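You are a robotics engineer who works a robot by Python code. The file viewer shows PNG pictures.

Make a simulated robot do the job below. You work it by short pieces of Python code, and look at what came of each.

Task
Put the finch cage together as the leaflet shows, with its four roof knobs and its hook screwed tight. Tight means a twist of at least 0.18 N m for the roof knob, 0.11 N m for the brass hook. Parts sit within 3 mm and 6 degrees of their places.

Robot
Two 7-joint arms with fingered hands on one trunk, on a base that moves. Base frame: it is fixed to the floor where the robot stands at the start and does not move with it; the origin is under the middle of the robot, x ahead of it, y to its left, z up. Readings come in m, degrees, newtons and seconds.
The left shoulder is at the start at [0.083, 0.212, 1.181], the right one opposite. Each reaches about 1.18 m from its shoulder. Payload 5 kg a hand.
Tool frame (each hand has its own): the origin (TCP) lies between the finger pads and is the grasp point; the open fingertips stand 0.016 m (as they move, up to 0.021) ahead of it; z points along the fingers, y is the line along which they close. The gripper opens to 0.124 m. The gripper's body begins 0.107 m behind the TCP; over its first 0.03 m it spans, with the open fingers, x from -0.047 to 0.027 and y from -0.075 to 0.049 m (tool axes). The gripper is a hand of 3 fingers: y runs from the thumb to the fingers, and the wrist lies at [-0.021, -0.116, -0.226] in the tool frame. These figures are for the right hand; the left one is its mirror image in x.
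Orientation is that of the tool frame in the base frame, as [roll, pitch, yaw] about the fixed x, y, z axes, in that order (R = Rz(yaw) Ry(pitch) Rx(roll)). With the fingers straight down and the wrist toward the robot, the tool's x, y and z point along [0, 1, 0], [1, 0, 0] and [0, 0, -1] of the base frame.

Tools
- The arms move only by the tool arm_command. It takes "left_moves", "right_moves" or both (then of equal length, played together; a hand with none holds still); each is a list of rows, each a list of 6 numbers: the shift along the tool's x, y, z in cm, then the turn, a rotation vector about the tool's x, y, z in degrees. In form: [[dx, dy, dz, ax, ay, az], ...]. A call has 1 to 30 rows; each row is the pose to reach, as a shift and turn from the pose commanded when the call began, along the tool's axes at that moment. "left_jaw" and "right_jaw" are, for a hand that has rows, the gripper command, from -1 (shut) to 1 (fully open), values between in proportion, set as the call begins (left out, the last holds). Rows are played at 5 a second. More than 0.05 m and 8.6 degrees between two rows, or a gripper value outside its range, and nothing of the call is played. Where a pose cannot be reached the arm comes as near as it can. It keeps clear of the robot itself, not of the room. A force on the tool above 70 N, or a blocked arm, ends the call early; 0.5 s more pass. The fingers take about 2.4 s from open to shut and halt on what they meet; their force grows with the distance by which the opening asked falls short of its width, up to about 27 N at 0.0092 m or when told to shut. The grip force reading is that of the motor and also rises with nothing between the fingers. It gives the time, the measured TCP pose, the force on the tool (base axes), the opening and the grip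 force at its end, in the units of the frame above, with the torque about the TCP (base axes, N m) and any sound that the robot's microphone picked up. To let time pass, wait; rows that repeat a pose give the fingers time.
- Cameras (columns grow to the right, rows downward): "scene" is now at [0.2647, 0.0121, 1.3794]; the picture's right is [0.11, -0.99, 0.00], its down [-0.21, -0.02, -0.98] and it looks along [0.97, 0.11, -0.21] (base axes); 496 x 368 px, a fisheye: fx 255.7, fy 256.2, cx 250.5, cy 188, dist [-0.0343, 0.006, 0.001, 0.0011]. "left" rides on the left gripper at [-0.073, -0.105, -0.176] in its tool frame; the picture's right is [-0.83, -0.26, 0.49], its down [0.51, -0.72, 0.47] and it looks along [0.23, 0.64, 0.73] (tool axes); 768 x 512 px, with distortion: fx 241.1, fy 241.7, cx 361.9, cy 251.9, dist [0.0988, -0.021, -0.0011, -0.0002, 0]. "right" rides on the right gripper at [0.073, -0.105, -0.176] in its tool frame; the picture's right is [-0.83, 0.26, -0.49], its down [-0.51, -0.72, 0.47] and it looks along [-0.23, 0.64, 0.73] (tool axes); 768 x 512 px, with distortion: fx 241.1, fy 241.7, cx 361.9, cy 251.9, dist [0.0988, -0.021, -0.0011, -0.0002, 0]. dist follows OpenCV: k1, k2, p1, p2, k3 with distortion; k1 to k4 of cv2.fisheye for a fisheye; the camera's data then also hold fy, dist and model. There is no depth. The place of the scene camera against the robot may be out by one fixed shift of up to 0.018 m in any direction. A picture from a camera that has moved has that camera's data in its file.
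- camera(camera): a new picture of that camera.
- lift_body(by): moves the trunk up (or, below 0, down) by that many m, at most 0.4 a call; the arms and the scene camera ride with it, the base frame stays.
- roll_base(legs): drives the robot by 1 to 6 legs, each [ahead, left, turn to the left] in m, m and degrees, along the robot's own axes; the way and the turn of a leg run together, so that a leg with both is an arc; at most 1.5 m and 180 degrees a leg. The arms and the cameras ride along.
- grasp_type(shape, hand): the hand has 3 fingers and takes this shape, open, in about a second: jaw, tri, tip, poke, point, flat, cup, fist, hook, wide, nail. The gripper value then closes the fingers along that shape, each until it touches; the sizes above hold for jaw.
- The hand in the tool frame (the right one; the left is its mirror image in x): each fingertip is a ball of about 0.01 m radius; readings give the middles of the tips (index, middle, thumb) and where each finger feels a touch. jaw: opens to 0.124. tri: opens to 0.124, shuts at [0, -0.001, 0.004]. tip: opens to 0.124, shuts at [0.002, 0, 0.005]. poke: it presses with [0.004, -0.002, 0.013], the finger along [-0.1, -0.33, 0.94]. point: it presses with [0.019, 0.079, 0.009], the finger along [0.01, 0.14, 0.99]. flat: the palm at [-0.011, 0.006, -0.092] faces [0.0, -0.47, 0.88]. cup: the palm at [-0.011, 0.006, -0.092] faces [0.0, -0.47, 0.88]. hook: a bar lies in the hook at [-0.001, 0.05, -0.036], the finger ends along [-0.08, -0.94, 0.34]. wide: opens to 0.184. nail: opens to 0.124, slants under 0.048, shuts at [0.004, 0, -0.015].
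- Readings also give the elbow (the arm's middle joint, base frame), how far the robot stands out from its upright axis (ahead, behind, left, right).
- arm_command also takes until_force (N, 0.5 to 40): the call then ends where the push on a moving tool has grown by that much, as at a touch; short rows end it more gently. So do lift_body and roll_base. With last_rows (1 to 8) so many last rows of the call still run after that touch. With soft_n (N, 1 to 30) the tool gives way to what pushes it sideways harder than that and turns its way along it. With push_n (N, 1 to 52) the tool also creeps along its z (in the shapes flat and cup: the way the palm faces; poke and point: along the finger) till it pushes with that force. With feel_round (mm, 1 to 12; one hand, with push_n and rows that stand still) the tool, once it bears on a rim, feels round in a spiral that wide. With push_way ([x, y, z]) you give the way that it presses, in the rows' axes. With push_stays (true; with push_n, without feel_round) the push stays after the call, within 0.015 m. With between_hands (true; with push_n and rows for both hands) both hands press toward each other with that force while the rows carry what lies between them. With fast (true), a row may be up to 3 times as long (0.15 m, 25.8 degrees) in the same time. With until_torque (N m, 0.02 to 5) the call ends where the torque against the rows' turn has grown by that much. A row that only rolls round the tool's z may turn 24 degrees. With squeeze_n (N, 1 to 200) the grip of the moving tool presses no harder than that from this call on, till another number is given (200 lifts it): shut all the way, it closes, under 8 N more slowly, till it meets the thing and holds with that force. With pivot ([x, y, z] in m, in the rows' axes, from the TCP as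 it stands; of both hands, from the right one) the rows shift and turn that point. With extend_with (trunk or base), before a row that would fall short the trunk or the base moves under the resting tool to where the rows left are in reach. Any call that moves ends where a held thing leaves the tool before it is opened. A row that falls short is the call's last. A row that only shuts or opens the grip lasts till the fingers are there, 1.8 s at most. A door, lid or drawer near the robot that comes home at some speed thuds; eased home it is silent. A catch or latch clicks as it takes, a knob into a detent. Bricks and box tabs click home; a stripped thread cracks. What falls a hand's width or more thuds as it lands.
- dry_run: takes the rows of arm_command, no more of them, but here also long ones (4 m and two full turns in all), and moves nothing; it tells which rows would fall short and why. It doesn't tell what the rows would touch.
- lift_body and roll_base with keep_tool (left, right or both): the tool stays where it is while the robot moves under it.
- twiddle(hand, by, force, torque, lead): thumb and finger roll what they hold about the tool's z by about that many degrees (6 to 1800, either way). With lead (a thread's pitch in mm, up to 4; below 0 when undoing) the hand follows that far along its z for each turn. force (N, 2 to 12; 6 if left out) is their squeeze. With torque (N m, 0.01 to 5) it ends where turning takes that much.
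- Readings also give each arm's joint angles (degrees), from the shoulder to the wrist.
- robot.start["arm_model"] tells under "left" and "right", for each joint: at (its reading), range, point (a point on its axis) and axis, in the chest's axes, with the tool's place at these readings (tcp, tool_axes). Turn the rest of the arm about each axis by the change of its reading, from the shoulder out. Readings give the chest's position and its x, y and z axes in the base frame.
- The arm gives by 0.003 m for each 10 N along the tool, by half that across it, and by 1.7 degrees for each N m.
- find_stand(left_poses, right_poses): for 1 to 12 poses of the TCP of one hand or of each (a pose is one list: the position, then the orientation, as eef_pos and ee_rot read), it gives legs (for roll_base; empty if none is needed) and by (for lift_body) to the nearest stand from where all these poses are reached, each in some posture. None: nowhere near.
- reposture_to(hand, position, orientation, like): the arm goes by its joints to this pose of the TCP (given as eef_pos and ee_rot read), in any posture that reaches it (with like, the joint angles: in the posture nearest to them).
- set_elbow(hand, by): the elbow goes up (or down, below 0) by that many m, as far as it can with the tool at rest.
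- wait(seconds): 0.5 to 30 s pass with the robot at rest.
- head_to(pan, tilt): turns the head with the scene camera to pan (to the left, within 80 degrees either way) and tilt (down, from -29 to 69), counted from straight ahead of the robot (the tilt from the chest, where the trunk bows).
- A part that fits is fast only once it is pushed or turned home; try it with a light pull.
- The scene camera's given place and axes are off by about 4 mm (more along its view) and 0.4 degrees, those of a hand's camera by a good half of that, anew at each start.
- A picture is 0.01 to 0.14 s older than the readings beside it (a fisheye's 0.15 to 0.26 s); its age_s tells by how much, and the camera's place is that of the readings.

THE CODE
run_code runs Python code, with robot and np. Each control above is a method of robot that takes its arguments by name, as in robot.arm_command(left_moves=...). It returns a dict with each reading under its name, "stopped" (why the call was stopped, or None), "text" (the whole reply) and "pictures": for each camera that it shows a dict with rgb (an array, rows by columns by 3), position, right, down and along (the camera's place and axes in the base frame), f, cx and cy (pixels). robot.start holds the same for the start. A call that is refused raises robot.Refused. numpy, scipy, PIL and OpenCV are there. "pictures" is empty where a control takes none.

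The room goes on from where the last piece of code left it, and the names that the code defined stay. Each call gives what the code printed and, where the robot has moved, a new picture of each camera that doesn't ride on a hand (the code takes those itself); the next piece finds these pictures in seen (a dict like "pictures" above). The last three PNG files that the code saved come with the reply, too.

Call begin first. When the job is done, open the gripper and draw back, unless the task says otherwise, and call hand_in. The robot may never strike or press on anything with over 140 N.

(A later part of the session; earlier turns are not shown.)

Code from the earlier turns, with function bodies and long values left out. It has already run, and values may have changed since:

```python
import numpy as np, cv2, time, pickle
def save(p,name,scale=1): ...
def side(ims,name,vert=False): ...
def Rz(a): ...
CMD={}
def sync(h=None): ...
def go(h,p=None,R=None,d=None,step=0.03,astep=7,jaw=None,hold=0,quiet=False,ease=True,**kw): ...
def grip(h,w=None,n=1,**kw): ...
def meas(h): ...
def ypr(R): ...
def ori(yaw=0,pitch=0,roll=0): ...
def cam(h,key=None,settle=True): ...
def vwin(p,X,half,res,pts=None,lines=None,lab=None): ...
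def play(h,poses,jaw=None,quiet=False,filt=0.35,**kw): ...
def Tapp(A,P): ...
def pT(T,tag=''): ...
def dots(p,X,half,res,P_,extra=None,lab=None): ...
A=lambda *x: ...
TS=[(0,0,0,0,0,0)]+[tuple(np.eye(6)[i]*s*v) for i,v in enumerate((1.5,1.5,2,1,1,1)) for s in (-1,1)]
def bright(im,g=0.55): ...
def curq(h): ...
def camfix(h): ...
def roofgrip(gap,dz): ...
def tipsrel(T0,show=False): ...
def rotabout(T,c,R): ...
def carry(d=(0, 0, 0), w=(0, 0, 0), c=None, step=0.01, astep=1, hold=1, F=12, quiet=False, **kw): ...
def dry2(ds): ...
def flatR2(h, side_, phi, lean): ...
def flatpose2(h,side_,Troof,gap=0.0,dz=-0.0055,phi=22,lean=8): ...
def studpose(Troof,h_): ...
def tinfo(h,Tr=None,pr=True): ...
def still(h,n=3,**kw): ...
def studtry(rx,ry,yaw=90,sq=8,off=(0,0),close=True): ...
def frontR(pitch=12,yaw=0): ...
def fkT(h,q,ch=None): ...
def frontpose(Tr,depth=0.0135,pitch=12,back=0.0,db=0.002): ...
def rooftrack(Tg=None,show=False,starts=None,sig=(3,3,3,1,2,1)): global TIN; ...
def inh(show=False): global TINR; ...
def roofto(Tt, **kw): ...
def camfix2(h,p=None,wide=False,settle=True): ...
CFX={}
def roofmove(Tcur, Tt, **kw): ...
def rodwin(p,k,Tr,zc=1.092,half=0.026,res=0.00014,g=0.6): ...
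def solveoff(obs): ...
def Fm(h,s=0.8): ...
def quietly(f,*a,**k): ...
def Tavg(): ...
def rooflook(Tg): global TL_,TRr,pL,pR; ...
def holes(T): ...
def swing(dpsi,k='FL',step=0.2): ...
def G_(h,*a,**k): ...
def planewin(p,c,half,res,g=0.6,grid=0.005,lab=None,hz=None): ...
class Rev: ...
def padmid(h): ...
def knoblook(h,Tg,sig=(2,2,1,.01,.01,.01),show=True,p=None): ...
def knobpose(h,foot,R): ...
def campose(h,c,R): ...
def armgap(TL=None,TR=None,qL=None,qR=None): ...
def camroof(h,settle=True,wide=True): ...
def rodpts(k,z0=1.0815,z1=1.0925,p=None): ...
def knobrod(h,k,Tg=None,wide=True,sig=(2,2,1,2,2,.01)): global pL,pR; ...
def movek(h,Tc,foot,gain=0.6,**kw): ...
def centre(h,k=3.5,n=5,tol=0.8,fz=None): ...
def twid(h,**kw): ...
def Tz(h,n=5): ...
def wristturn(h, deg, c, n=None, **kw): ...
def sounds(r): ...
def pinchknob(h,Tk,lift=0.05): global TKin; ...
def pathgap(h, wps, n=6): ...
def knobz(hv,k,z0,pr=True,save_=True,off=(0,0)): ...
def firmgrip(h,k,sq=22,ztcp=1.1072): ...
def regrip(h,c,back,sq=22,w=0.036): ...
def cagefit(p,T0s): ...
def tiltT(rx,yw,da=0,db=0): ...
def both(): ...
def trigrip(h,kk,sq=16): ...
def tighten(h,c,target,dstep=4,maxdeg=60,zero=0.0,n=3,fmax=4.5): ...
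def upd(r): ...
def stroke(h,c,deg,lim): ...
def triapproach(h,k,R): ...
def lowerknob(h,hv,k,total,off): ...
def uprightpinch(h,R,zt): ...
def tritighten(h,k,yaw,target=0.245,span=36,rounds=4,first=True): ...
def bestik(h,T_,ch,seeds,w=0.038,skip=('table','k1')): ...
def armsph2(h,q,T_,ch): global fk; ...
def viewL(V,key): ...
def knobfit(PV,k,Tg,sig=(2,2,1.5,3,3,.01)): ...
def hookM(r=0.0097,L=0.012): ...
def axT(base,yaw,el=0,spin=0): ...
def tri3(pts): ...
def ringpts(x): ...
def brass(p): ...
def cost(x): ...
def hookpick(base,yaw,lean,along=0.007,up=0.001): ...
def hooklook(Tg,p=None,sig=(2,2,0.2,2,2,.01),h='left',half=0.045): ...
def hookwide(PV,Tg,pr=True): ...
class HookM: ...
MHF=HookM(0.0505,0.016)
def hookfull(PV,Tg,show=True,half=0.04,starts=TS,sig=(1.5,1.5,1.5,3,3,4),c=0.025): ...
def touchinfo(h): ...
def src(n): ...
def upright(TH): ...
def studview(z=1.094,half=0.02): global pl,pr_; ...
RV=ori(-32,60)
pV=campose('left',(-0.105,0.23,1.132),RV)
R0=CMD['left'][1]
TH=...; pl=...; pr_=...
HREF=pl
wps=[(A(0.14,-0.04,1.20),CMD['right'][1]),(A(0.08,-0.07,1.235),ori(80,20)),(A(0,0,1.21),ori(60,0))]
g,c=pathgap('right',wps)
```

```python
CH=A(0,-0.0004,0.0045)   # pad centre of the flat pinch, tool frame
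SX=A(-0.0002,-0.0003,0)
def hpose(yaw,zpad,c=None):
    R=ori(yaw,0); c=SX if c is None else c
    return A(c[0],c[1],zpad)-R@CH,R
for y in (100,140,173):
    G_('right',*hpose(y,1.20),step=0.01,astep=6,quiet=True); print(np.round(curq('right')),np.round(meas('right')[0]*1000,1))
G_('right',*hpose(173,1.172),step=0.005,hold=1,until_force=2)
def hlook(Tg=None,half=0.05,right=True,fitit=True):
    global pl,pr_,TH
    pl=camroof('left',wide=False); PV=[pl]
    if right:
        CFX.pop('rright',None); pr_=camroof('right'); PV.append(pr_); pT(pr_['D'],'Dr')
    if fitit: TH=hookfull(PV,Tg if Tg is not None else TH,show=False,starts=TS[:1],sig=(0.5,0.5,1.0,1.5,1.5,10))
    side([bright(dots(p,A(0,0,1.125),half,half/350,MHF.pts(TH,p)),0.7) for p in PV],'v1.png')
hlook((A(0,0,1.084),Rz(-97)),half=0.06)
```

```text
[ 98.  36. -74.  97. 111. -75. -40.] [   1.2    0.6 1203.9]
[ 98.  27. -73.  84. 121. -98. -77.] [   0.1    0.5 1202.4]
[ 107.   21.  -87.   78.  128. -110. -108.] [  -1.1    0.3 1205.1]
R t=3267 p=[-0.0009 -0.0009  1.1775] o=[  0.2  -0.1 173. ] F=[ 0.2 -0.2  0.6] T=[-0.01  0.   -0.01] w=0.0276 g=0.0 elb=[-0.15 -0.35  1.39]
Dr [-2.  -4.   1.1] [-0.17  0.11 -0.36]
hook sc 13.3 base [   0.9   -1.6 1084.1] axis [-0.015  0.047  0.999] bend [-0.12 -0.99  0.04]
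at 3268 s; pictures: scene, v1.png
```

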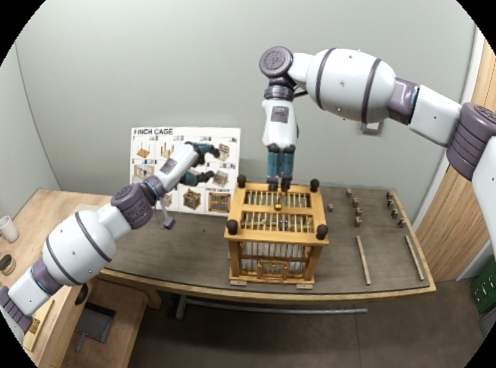

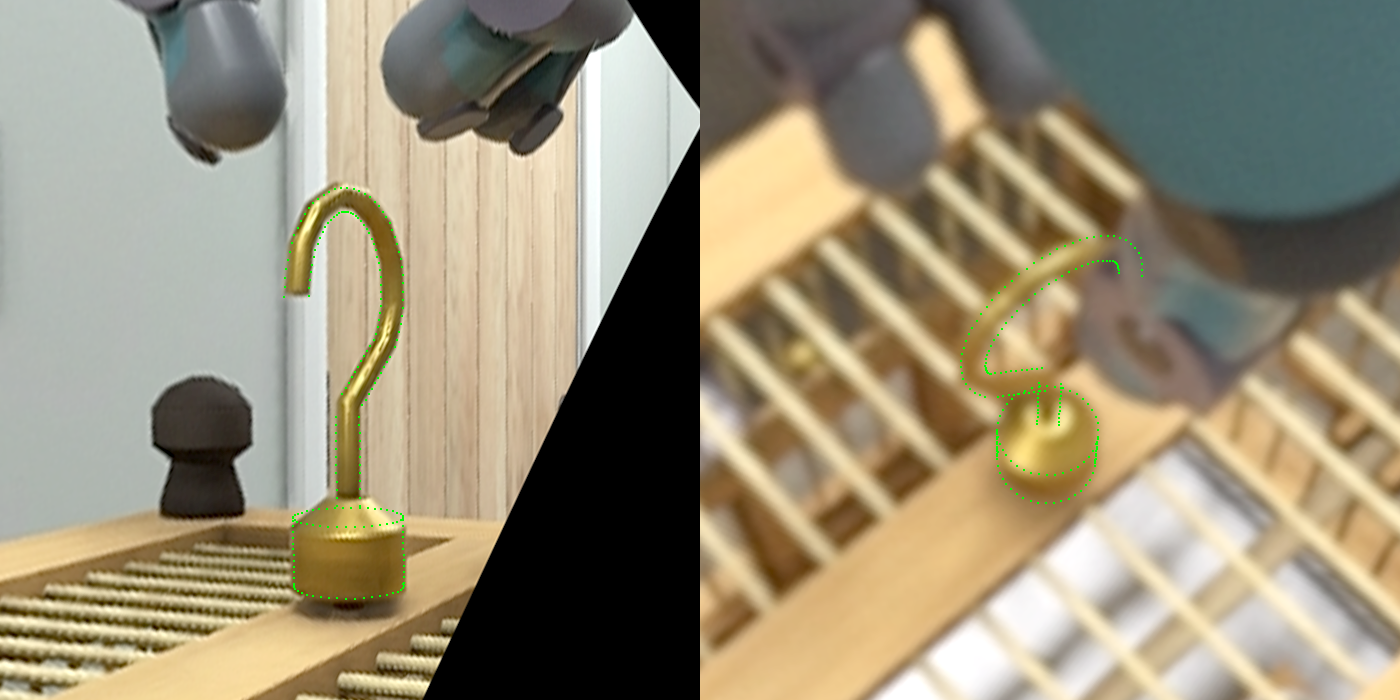

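```python
G_('right',*hpose(173,1.1472,A(-0.0003,-0.0005)),step=0.004,hold=1,until_force=2)
grip('right',0.012,n=2,quiet=True)
o,r=tinfo('right')
hlook(half=0.05,right=True)
```

```text
R t=3270 p=[-0.001  -0.0015  1.1516] o=[ -0.3  -0.2 173.1] F=[ 0.1 -0.   0.2] T=[0.   0.01 0.01] w=0.0276 g=0.0 elb=[-0.15 -0.35  1.38]
   idx c [ -18.7  -11.2 1146.4]
   thb c [  15.3   -4.  1148.6]
   F [0.12, 0.13, 0.29] w 0.0122 gf 0.0 t 3272.2
Dr [-2.2 -0.8  1.4] [-0.01  0.09 -0.28]
hook sc 12.0 base [   0.7   -1.6 1083.8] axis [-0.015  0.064  0.998] bend [-0.11 -0.99  0.06]
at 3273 s; pictures: scene, v1.png
```

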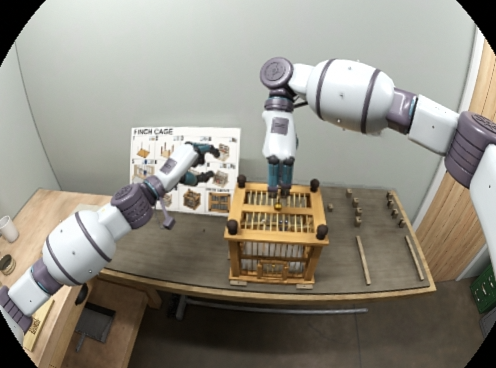

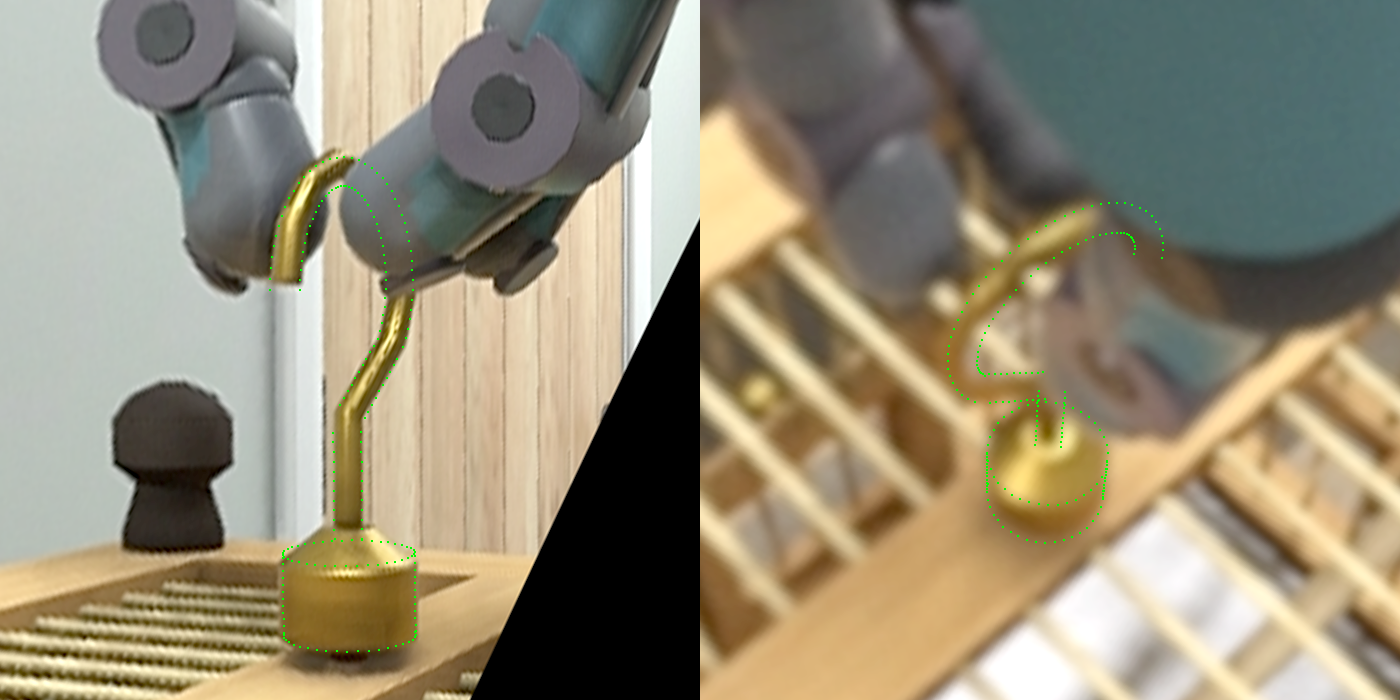

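```python
for w in (0.005,0.0015):
    grip('right',w,n=2,quiet=True,squeeze_n=4)
    o,r=tinfo('right'); print(np.round(np.array(r['right_fingertips'])*1000,1).tolist())
hlook(half=0.05,right=False)
```

```text
idx c [ -14.4  -10.8 1146.9]
   thb c [  12.4   -2.8 1147.8]
   F [0.64, 0.08, 0.1] w 0.0033 gf 0.0 t 3275.4
[[11.0, 12.1, 4.8], [-13.3, 12.2, 5.3], [-0.1, -13.5, 3.9]]
   idx c [ -11.2  -10.3 1147.1] touch-c [ 7.6 -2.4 -0.6] |7.9|
   mid c [  -9.    13.3 1147.4] touch-c [ 8.5 -0.2  0.3] |8.6|
   thb c [   9.6   -1.1 1148.4] touch-c [-6.5  1.2  6. ] |8.9|
   F [-0.57, 0.41, -0.07] w 0.0006 gf 4.4 t 3277.0
[[11.5, 9.1, 4.8], [-12.2, 9.9, 4.6], [-0.2, -10.3, 3.4]]
hook sc 5.9 base [  -0.4    1.2 1084.3] axis [-0.023  0.077  0.997] bend [-0.12 -0.99  0.07]
at 3278 s; pictures: scene, v1.png
```

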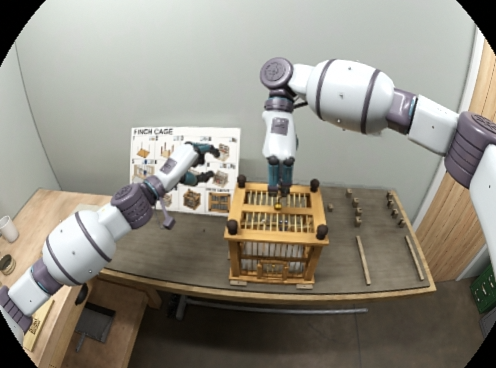

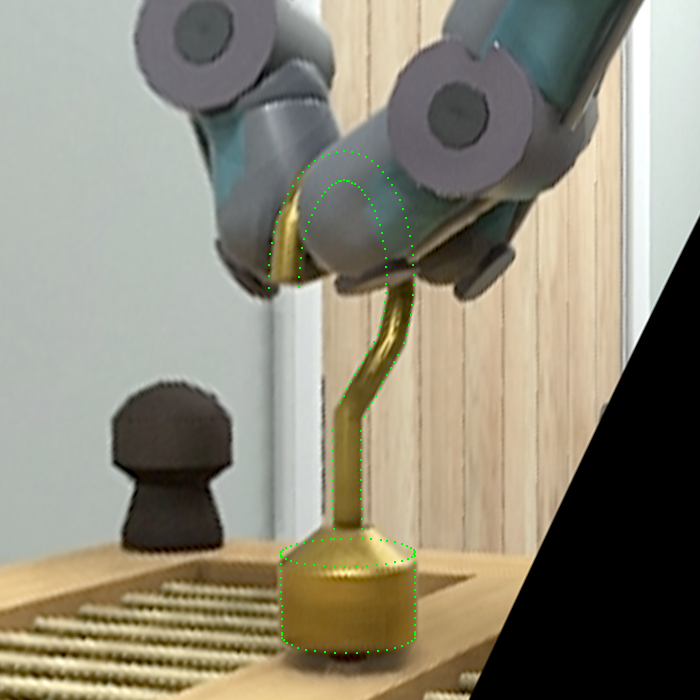

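```python
def hc(): return CMD['right'][0]+CMD['right'][1]@CH
def hseg(deg,fz=0.7,lim=0.07,lead=0.001):
    c=hc(); n=int(np.ceil(deg/3))
    ps=[]
    for i in range(n):
        T_=rotabout(CMD['right'],c,Rz(-deg*(i+1)/n)); ps.append((T_[0]-A(0,0,lead*deg*(i+1)/n/360),T_[1]))
    r=play('right',ps,filt=0,quiet=True,until_force=3); s=sounds(r)
    if r['stopped']: sync('right')
    F,Tq=Tz('right',2); rr=robot.wait(seconds=0.5); upd(rr)
    print('yaw %.0f'%ypr(meas('right')[1])[2],np.round(meas('right')[0]*1000,1),'F',np.round(F,1),'Tz %.3f'%Tq[2],np.round(np.array(rr['right_fingertips'])[:,:2]*1000,1).tolist(),s,(r['stopped'] or '')[:80])
    d=A(F[0],F[1],(F[2]-fz)*0.6)
    if np.linalg.norm(d)>0.8: go('right',d=np.clip(d/3.0,-1,1)/1000,step=0.001,filt=0,quiet=True,ease=False)
    return r,F,Tq
centre('right',fz=1.0,tol=0.5,n=4)
for i in range(3):
    r,F,Tq=hseg(30)
    if r['stopped'] or np.linalg.norm(F)>3 or Tq[2]>0.08: break
hlook((TH[0],Rz(-97-90)),half=0.05,right=False)
```

```text
F [-0.59  0.04 -0.18] Tq [-0.02  0.03  0.01] [  -0.7   -0.1 1151.9]
  F [-0.61 -0.02  0.08] Tq [ 0.01 -0.   -0.02] [  -0.7   -0.1 1151.9]
  F [-1.86 -0.04  0.03] Tq [ 0.04  0.03 -0.03] [  -2.6   -1.  1151. ]
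  F [-1.    0.02 -0.1 ] Tq [0.   0.01 0.03] [  -2.8   -1.1 1150.8]
yaw 143 [  -2.3    0.5 1150.8] F [ 0.4  0.7 -0.3] Tz 0.005 [[12.2, 8.3], [-12.1, 9.5], [-0.1, -10.4]] [] 
yaw 113 [  -1.7    0.7 1149.1] F [-0.1 -0.2  0.2] Tz 0.035 [[12.2, 8.3], [-12.1, 9.5], [-0.1, -10.4]] [] 
yaw 83 [  -1.6    0.6 1149.5] F [ 1.1  0.  -0.2] Tz 0.030 [[11.4, 9.0], [-12.1, 9.5], [0.2, -11.4]] [] 
hook sc 5.5 base [  -2.5    5.6 1084.6] axis [ 0.009 -0.006  1.   ] bend [-0.99  0.16  0.01]
at 3295 s; pictures: scene, v1.png
```

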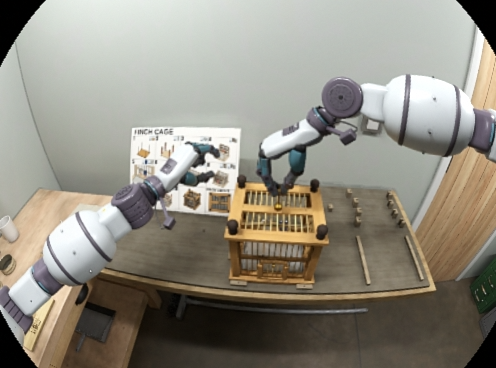

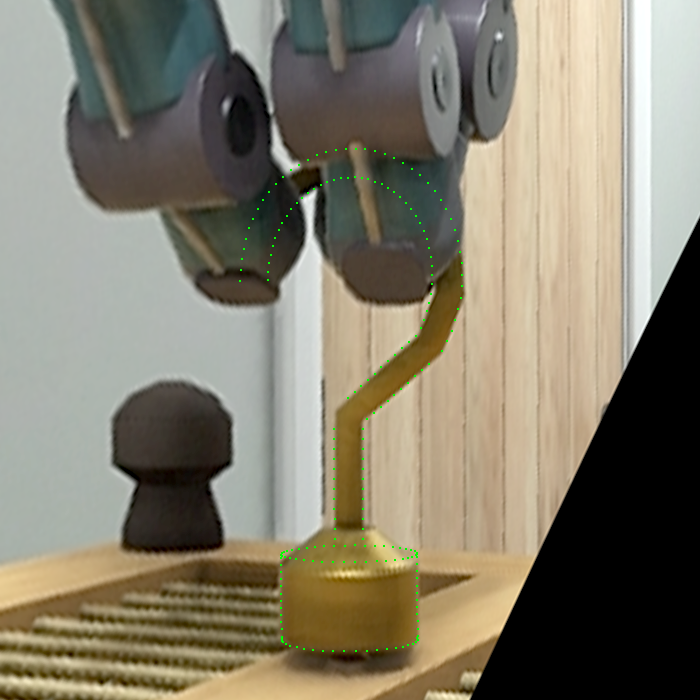

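```python
for dg in (30,30,30,20,20):
    r,F,Tq=hseg(dg,fz=0)
    if r['stopped'] or np.linalg.norm(F)>3 or Tq[2]>0.08: break
def hgap(p=None,ref=None):
    p=p or cam('left'); ref=ref or HREF
    # same camera pose as the reference: compare raw crops
    q=dict(ref); q['rgb']=p['rgb']
    ims=[bright(vwin(x,A(0,0,1.092),0.018,0.018/300)[0],0.7) for x in (ref,q)]
    side(ims,'v2.png'); return q
q1=hgap()
```

```text
yaw 53 [  -2.    -0.4 1148.8] F [0.4 0.5 0.1] Tz 0.015 [[11.4, 9.0], [-12.1, 9.5], [-0.6, -9.8]] [] 
yaw 23 [  -0.5    0.5 1149.6] F [-0.3 -0.  -0.3] Tz 0.025 [[11.4, 9.0], [-12.1, 9.5], [-0.5, -11.2]] [] 
yaw -7 [   0.2    0.2 1149.8] F [ 1.  -0.3 -0.1] Tz 0.025 [[11.4, 9.0], [-12.1, 9.5], [-0.4, -9.8]] [] 
yaw -27 [   0.7   -1.9 1149.6] F [1.6 0.4 0.1] Tz 0.030 [[11.4, 9.0], [-12.1, 9.5], [0.8, -9.7]] [] 
yaw -47 [   0.4   -0.4 1149.3] F [-0.  -0.6 -0.1] Tz 0.035 [[11.4, 9.0], [-12.1, 9.5], [0.2, -10.6]] []
at 3315 s; pictures: scene, v2.png
```

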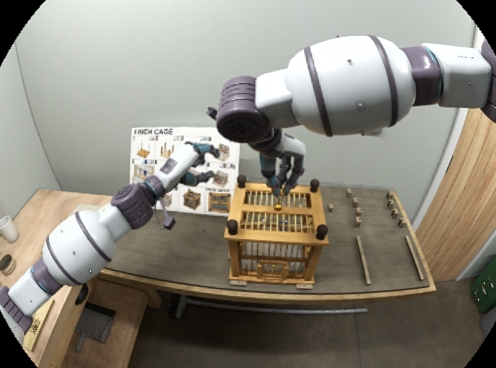

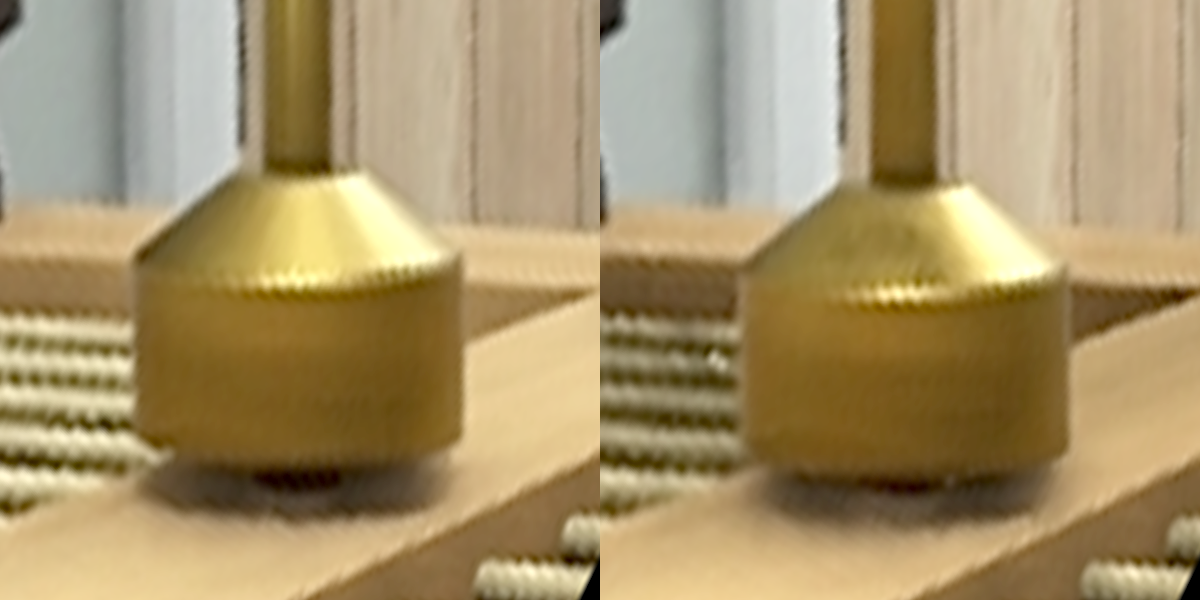

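```python
def hregrip(yaw,zpad,c=A(-0.0008,0.0)):
    grip('right',0.05,n=2,quiet=True)
    y0=ypr(CMD['right'][1])[2]; n=int(np.ceil(abs(yaw-y0)/6))
    ps=[hpose(y0+(yaw-y0)*(i+1)/n,zpad,c) for i in range(n)]
    for k in range(0,n,28):
        r=play('right',ps[k:k+28],filt=0,quiet=True,until_force=2.5)
        assert not r['stopped'],r['stopped']
    G_('right',*hpose(yaw,zpad,c),hold=1,quiet=True,filt=0)
    grip('right',0.006,n=2,quiet=True,squeeze_n=4); grip('right',0.0015,n=2,quiet=True,squeeze_n=4)
    o,r=tinfo('right'); centre('right',fz=0,tol=0.9,n=3)
hregrip(133,1.146)
for dg in (30,)*6:
    r,F,Tq=hseg(dg,fz=0,lead=0.0012)
    if r['stopped'] or np.linalg.norm(F)>3 or Tq[2]>0.07: break
q2=hgap()
```

```text
idx c [ -15.9   -0.5 1143.6] touch-c [ 5.4 -7.4  0.6] |9.2|
   mid c [   2.3   15.7 1144.6] touch-c [ 5.2 -5.6 -0.5] |7.6|
   thb c [   7.2   -7.4 1145.9] touch-c [-5.4  5.8  5.4] |9.5|
   F [-0.56, 0.29, 0.0] w 0.0 gf 3.5 t 3328.3
  F [-0.36  0.08 -0.01] Tq [0.04 0.   0.  ] [  -0.4    0.8 1149. ]
yaw 103 [   0.1    1.  1148.6] F [ 0.4 -0.1  0.1] Tz 0.005 [[12.4, 7.9], [-12.1, 9.1], [0.0, -11.2]] [] 
yaw 73 [  -0.3    1.5 1148.9] F [ 0.3 -1.9  0.1] Tz 0.030 [[12.5, 8.5], [-11.8, 8.9], [0.1, -11.7]] [] 
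yaw 43 [   0.     1.5 1149. ] F [ 0.5 -0.2  0.1] Tz 0.010 [[12.7, 9.2], [-11.8, 8.9], [0.1, -11.7]] [] 
yaw 13 [   0.1   -0.1 1148.5] F [0.7 0.3 0.1] Tz 0.030 [[12.7, 9.2], [-11.8, 8.9], [1.0, -10.4]] [] 
yaw -17 [   0.5   -1.2 1148.7] F [ 2.3 -0.8 -0.2] Tz 0.010 [[12.7, 9.2], [-12.1, 8.9], [0.3, -10.3]] [] 
yaw -47 [   0.9   -1.5 1148.5] F [-0.3 -1.3 -0. ] Tz 0.030 [[12.7, 9.2], [-12.3, 7.7], [0.3, -10.3]] []
at 3356 s; pictures: scene, v2.png
```

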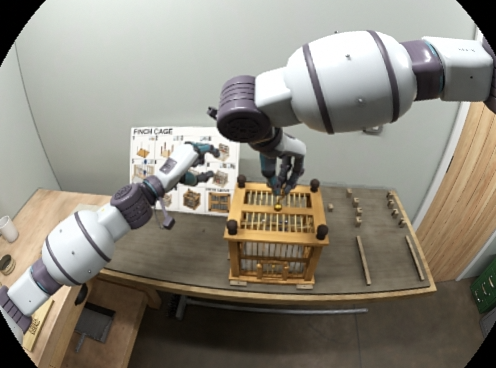

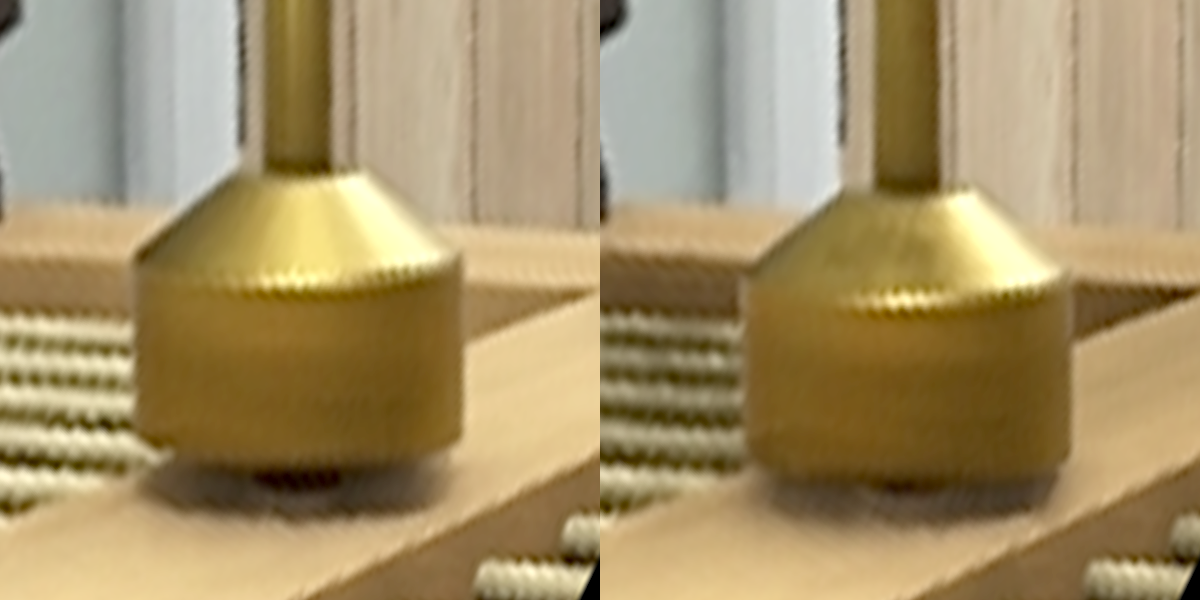

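```python
def hstroke(zpad):
    hregrip(133,zpad,A(-0.0003,0.0002))
    for dg in (30,)*6:
        r,F,Tq=hseg(dg,fz=0,lead=0.0009)
        if r['stopped'] or np.linalg.norm(F)>3.2 or Tq[2]>0.065: return False
    return True
ok=hstroke(1.1455)
if ok: ok=hstroke(1.145)
print(ok); q3=hgap()
```

```text
idx c [ -14.3    1.1 1144.7] touch-c [ 3.  -8.4  1.6] |9.1|
   mid c [   3.1   16.9 1144.3] touch-c [ 5.7 -6.2  0.3] |8.4|
   thb c [   7.2   -5.7 1146.8] touch-c [-3.9  6.9  4.9] |9.3|
   F [-0.97, 1.17, -0.22] w 0.0002 gf 3.5 t 3369.6
  F [-0.91  1.19  0.42] Tq [0.02 0.01 0.01] [   0.3    2.4 1149.1]
  F [ 0.44  2.   -1.03] Tq [0.03 0.01 0.04] [  -0.5    1.5 1149.4]
  F [ 0.01  0.99 -0.54] Tq [0.02 0.07 0.02] [  -0.2    1.8 1149.4]
yaw 103 [  -0.1    0.2 1148.7] F [ 2.2 -0.1 -0.2] Tz 0.040 [[11.6, 8.5], [-11.9, 8.6], [-1.1, -11.0]] [] 
R t=3380 p=[0.0006 0.0011 1.1486] o=[ 0.2 -0.3 87.1] F=[ 0.4 -1.1 -0.8] T=[ 0.02  0.01 -0.01] w=0.0002 g=4.5 elb=[-0.22 -0.48  1.42] STOP:stopped in row 7 (right hand): the force on the tool changed by as much as was asked; the commanded pose now lies on the row's line, as far along as the tool got |right_touch: [[0.0136, 0.0004, 0.0024], [-0.0123, -0.0005, 0.0051], [0.0002, -0.0039, -0.0022]] |stopped in row 7 (right hand): the force on the tool changed by as much as was asked; the commanded pose now lies on the row's line, as far along as the tool got
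yaw 87 [   0.6    1.2 1148.6] F [-0.3 -1.1 -0.8] Tz 0.025 [[11.6, 8.5], [-12.4, 8.6], [0.5, -10.5]] ["stopped in row 7 (right hand): the force on the tool changed by as much as was asked; the commanded pose now lies on the row's line, as far along as the tool got"] stopped in row 7 (right hand): the force on the tool changed by as much as was a
False
at 3383 s; pictures: scene, v2.png
```

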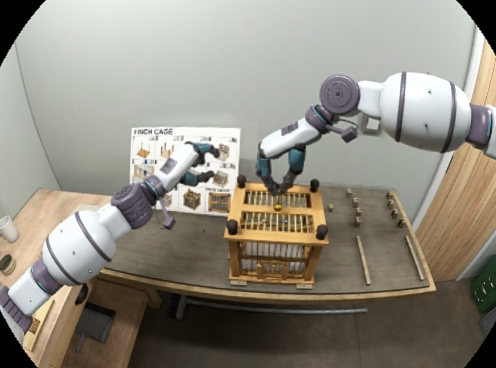

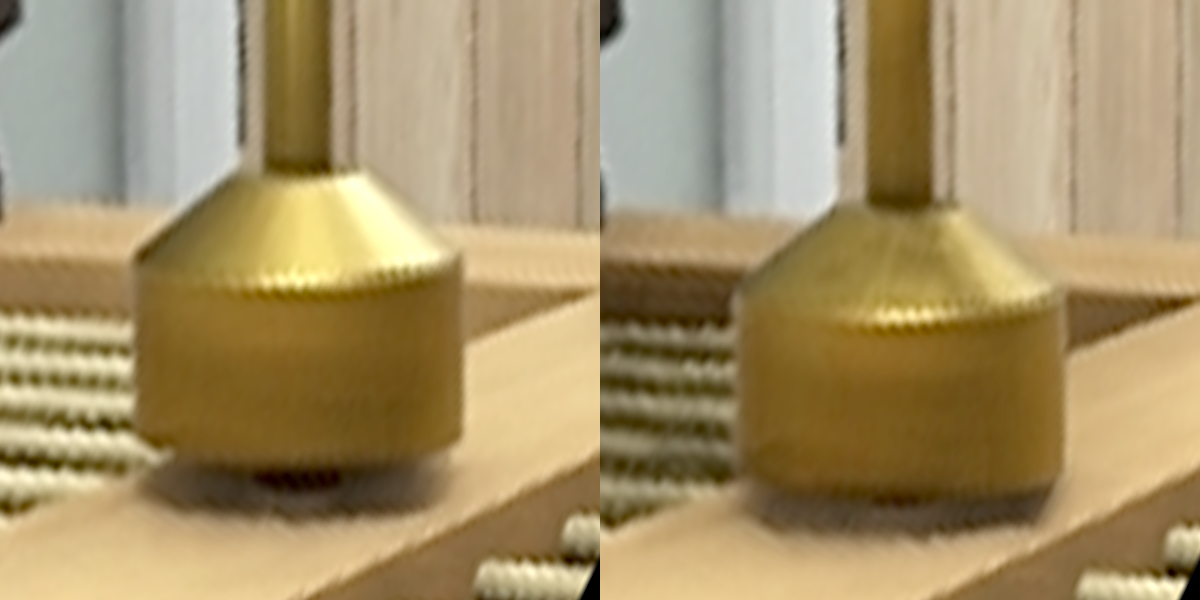

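```python
grip('right',0.0045,n=2,quiet=True,squeeze_n=4)
def hrun(y1=-47,stopT=0.065):
    while True:
        y=ypr(CMD['right'][1])[2]
        if y<y1+2: return True
        r,F,Tq=hseg(min(30,y-y1),fz=0,lead=0.0009)
        if r['stopped'] or np.linalg.norm(F)>3.2 or Tq[2]>stopT: return False
ok=hrun(); print(ok)
def hregrip(yaw,zpad,c=A(-0.0002,0.0003),w=0.0045):
    grip('right',0.05,n=2,quiet=True)
    y0=ypr(CMD['right'][1])[2]; n=max(1,int(np.ceil(abs(yaw-y0)/6)))
    ps=[hpose(y0+(yaw-y0)*(i+1)/n,zpad,c) for i in range(n)]
    for k in range(0,n,28):
        r=play('right',ps[k:k+28],filt=0,quiet=True,until_force=2.5)
        assert not r['stopped'],r['stopped']
    G_('right',*hpose(yaw,zpad,c),hold=1,quiet=True,filt=0)
    grip('right',0.012,n=2,quiet=True,squeeze_n=4); grip('right',w,n=2,quiet=True,squeeze_n=4)
    o,r=tinfo('right'); centre('right',fz=0,tol=0.9,n=3)
q3=hgap()
```

```text
yaw 57 [   0.8    0.6 1148.8] F [ 0.  -0.7  0. ] Tz 0.050 [[12.1, 9.4], [-12.0, 11.6], [0.0, -13.5]] [] 
yaw 27 [   1.    -0.4 1150.6] F [-0.3 -0.4  0.2] Tz 0.010 [[12.1, 9.4], [-12.0, 12.3], [-0.1, -14.0]] [] 
yaw -3 [   1.    -0.6 1149.1] F [ 0.1 -0.4 -0.6] Tz 0.005 [[12.1, 9.4], [-12.9, 12.2], [-1.0, -12.9]] [] 
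yaw -33 [   0.4    0.6 1147.7] F [ 0.5 -0.5  0.5] Tz 0.030 [[12.1, 9.4], [-12.9, 12.2], [0.0, -13.1]] [] 
yaw -47 [   0.5    0.9 1147.7] F [ 0.6 -0.8  0.1] Tz 0.025 [[12.1, 9.4], [-12.9, 12.2], [-0.3, -13.2]] [] 
True
at 3405 s; pictures: scene, v2.png
```

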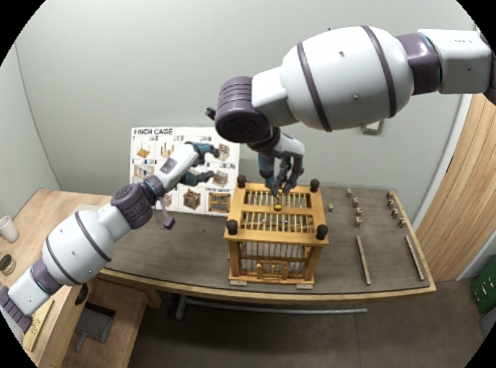

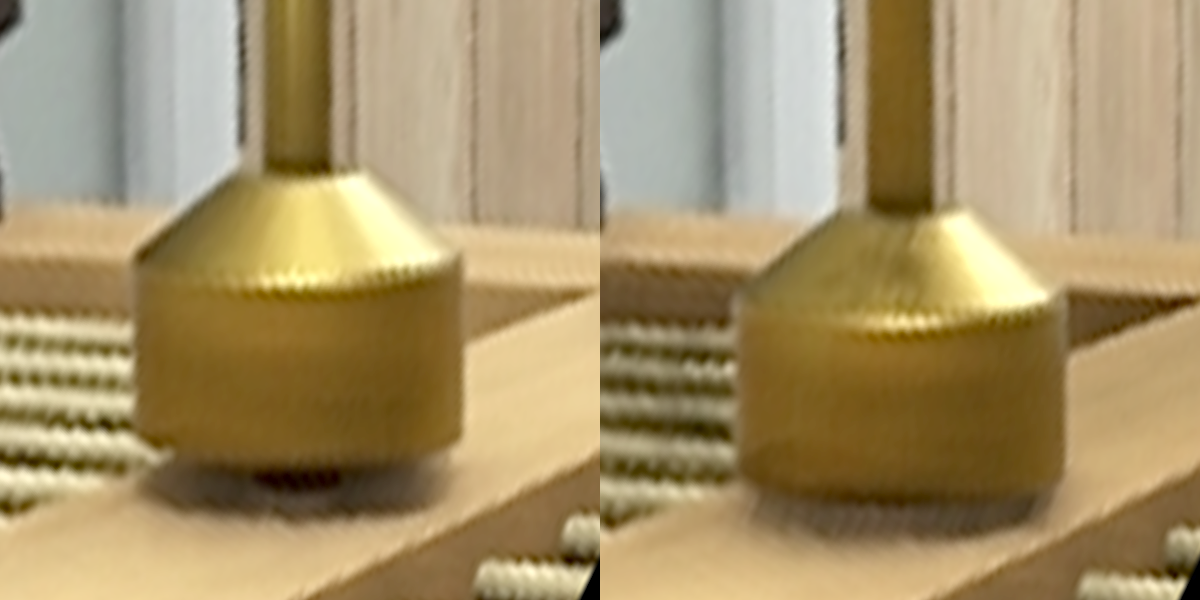

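```python
hregrip(133,1.1445); ok=hrun()
if ok:
    q3=hgap(); hregrip(133,1.144); ok=hrun()
print(ok); q4=hgap()
```

```text
idx c [ -17.2    2.  1144.6]
   mid c [  -0.8   19.5 1145.8] touch-c [ 6.3 -7.1 -1.7] |9.7|
   thb c [   7.1   -6.9 1147.2] touch-c [-7.1  4.8  3.6] |9.2|
   F [0.44, -0.11, 0.24] w 0.007 gf 3.9 t 3417.8
  F [ 0.57 -0.45  0.18] Tq [ 0.04 -0.03  0.05] [  -0.7    1.6 1149.9]
yaw 103 [  -0.1    0.2 1149.9] F [ 0.3  0.5 -0.2] Tz 0.015 [[12.3, 10.1], [-11.5, 12.5], [-0.1, -12.7]] [] 
yaw 73 [  -0.1   -0.1 1149.4] F [ 1.1  0.3 -0. ] Tz 0.020 [[12.3, 10.1], [-11.5, 12.5], [-0.1, -12.7]] [] 
yaw 43 [   0.7    1.  1149.2] F [-0.4 -0.6  0.3] Tz 0.000 [[12.3, 10.1], [-11.5, 12.5], [-1.1, -13.5]] [] 
yaw 13 [  -0.2    1.5 1149.2] F [ 0.7 -0.3  0.1] Tz 0.040 [[12.3, 10.1], [-11.5, 12.5], [-1.1, -13.5]] [] 
yaw -17 [   1.5   -0.2 1148.7] F [-0.3 -0.6 -0.1] Tz 0.020 [[12.3, 10.1], [-12.0, 13.3], [0.1, -14.6]] [] 
R t=3443 p=[0.0005 0.0011 1.1493] o=[ -0.1  -0.4 -46.5] F=[ 1.3 -0.1  0.3] T=[0.   0.01 0.02] w=0.0038 g=0.1 elb=[-0.19 -0.32  1.56] STOP:stopped in row 10 (right hand): the held thing left the tool; the commanded pose is now the measured one |right_touch: [None, [-0.0149, 0.0047, 0.005], None] |stopped in row 10 (right hand): the held thing left the tool; the commanded pose is now the measured one
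yaw -47 [   0.8    0.9 1149.3] F [ 1.2 -0.8 -0.7] Tz 0.040 [[12.2, 12.8], [-12.1, 12.3], [0.5, -13.2]] ['stopped in row 10 (right hand): the held thing left the tool; the commanded pose is now the measured one'] stopped in row 10 (right hand): the held thing left the tool; the commanded pose
False
at 3445 s; pictures: scene, v2.png
```

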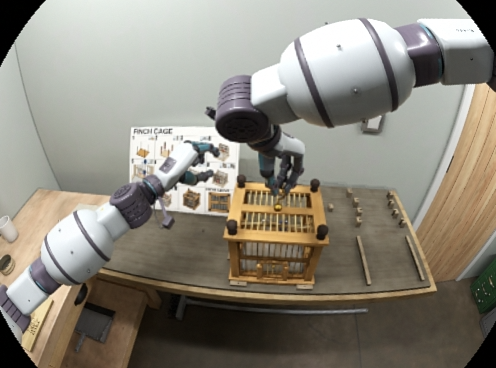

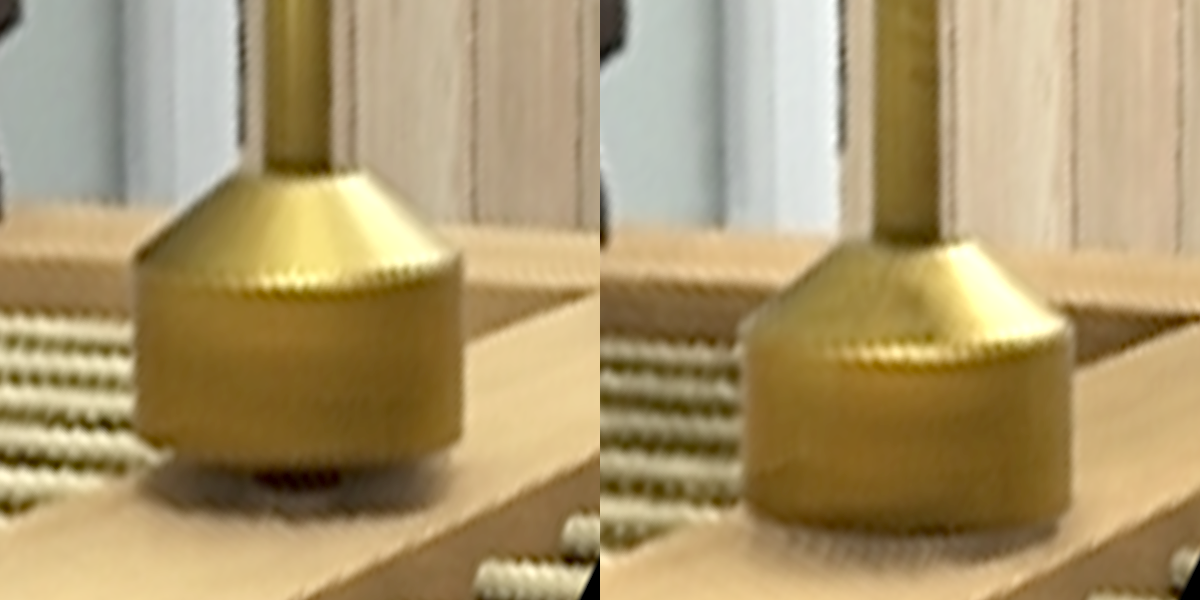

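```python
hregrip(133,1.1435)
def hrun(y1=-47,stopT=0.06,dg=20):
    while True:
        y=ypr(CMD['right'][1])[2]
        if y<y1+2: return True
        r,F,Tq=hseg(min(dg,y-y1),fz=0,lead=0.0012)
        if (r['stopped'] and 'left the tool' not in r['stopped']) or np.linalg.norm(F)>3.0 or Tq[2]>stopT: return False
ok=hrun(); print(ok)
def hgap2():
    p=camroof('left',wide=False)
    side([bright(vwin(x,A(0,0,1.092),0.018,0.018/300)[0],0.7) for x in (HREF,p)],'v2.png'); return p
q4=hgap2()
```

```text
idx c [ -16.9    0.4 1144. ]
   mid c [  -0.1   17.2 1143.1] touch-c [ 6.4 -5.2  0.3] |8.3|
   thb c [   6.    -7.7 1144.9] touch-c [-6.7  5.5  6. ] |10.6|
   F [0.1, 0.54, -0.43] w 0.0038 gf 2.0 t 3457.8
  F [-0.07  0.57  0.51] Tq [0.   0.03 0.03] [  -1.1    0.2 1148. ]
yaw 113 [  -1.2    0.3 1148. ] F [-0.4  0.8 -0.2] Tz -0.005 [[12.1, 12.8], [-12.4, 11.9], [0.1, -10.9]] [] 
yaw 93 [  -0.4    0.1 1147.6] F [-0.2  0.8  0.4] Tz 0.005 [[12.1, 12.8], [-12.4, 11.9], [0.1, -12.4]] [] 
yaw 73 [  -1.5    1.7 1148. ] F [-0.   0.2  0.1] Tz 0.000 [[12.1, 12.8], [-12.4, 11.9], [0.1, -12.4]] [] 
yaw 53 [  -1.2    1.6 1148. ] F [ 1.1  0.1 -0.3] Tz 0.000 [[12.1, 12.8], [-12.4, 11.9], [0.1, -12.4]] [] 
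R t=3475 p=[0.0013 0.0008 1.1486] o=[ 0.2 -0.5 38.7] F=[ 0.6 -0.8 -0.1] T=[0.06 0.02 0.03] w=0.0031 g=0.0 elb=[-0.25 -0.47  1.53] STOP:stopped in row 7 (right hand): the held thing left the tool; the commanded pose is now the measured one |right_touch: [None, [-0.015, 0.0026, 0.0057], [0.0035, -0.0049, -0.0009]] |stopped in row 7 (right hand): the held thing left the tool; the commanded pose is now the measured one
yaw 39 [   1.1    0.8 1148.7] F [ 0.4  0.1 -0.4] Tz 0.030 [[12.1, 12.8], [-13.5, 12.2], [-0.5, -13.1]] ['stopped in row 7 (right hand): the held thing left the tool; the commanded pose is now the measured one'] stopped in row 7 (right hand): the held thing left the tool; the commanded pose 
yaw 19 [   0.8    0.  1147.8] F [0.5 0.1 0.1] Tz 0.005 [[12.1, 12.8], [-13.0, 12.6], [-0.2, -13.0]] [] 
yaw -1 [   1.6   -0.7 1147.6] F [ 0.6 -0.1  0.1] Tz 0.015 [[12.1, 12.8], [-11.3, 11.2], [0.1, -13.2]] [] 
yaw -21 [   1.2   -0.1 1146.7] F [ 1.5 -0.6 -0.7] Tz 0.025 [[12.1, 12.8], [-13.4, 12.4], [0.5, -13.6]] [] 
yaw -41 [   1.6   -0.5 1146.9] F [ 0.9 -0.7 -0.4] Tz 0.015 [[12.1, 12.8], [-12.8, 11.9], [-0.2, -12.9]] [] 
yaw -47 [   1.1    0.1 1148.4] F [ 0.4 -0.5 -0.2] Tz 0.000 [[12.1, 12.8], [-12.4, 11.3], [-0.2, -12.9]] [] 
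True
at 3494 s; pictures: scene, v2.png
```

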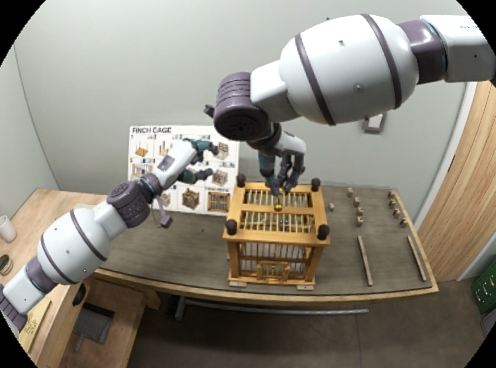

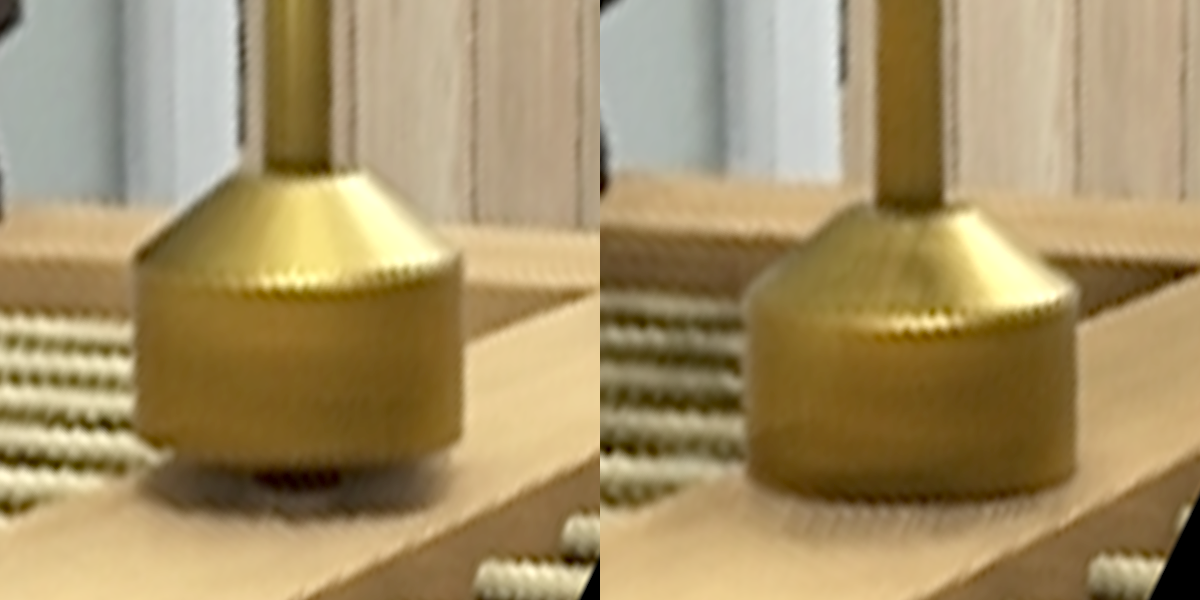

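```python
hregrip(133,1.143)
ok=hrun(); print(ok); q5=hgap2(); print(np.round(meas('left')[0],4),np.round(CMD['left'][0],4))
```

```text
idx c [ -17.5    1.4 1142. ]
   mid c [  -0.5   19.  1142.3] touch-c [ 5.9 -6.5 -1. ] |8.9|
   thb c [   7.3   -7.5 1143.8] touch-c [-6.9  5.4  5.4] |10.2|
   F [0.39, -0.5, -0.05] w 0.0049 gf 1.0 t 3507.4
  F [ 0.24 -0.14 -0.1 ] Tq [-0.01 -0.06  0.  ] [  -0.9    2.1 1146.5]
yaw 113 [  -1.2    1.9 1148. ] F [0.1 0.9 0.5] Tz 0.030 [[12.4, 11.2], [-11.8, 12.7], [0.5, -12.9]] [] 
yaw 93 [  -0.1   -0.  1147.1] F [ 0.2  0.5 -0.2] Tz 0.010 [[12.4, 11.2], [-11.8, 12.7], [0.5, -12.9]] [] 
yaw 73 [  -0.2    2.  1146.6] F [ 0.1 -0.3  0.4] Tz 0.010 [[12.4, 11.2], [-11.8, 12.7], [0.5, -12.9]] [] 
yaw 53 [  -1.2    0.4 1146.2] F [ 0.3  0.1 -0.1] Tz 0.030 [[12.4, 11.2], [-11.8, 12.7], [0.5, -12.9]] [] 
yaw 33 [  -0.4    0.5 1145.6] F [0.4 0.1 0.1] Tz 0.015 [[12.4, 11.2], [-11.4, 12.6], [0.5, -12.9]] [] 
yaw 13 [  -0.8   -0.2 1146.8] F [ 0.3  0.4 -0.1] Tz 0.040 [[12.4, 11.2], [-11.4, 12.6], [0.5, -12.9]] [] 
R t=3531 p=[-0.0008 -0.0009  1.1459] o=[ 0.3  0.3 -2.8] F=[ 0.9  0.7 -0.7] T=[ 0.03 -0.    0.01] w=0.004 g=0.5 elb=[-0.22 -0.4   1.56] STOP:stopped in row 7 (right hand): the force on the tool changed by as much as was asked; the commanded pose now lies on the row's line, as far along as the tool got |right_touch: [None, [-0.0146, 0.0061, 0.006], [0.0043, -0.0051, -0.0011]] |stopped in row 7 (right hand): the force on the tool changed by as much as was asked; the commanded pose now lies on the row's line, as far along as the tool got
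yaw -3 [  -0.5   -0.5 1146. ] F [ 0.5  0.4 -0.7] Tz 0.045 [[12.4, 11.2], [-12.5, 14.2], [0.9, -13.2]] ["stopped in row 7 (right hand): the force on the tool changed by as much as was asked; the commanded pose now lies on the row's line, as far along as the tool got"] stopped in row 7 (right hand): the force on the tool changed by as much as was a
False
[0.1099 0.1826 1.1371] [0.1085 0.1832 1.1349]
at 3533 s; pictures: scene, v2.png
```

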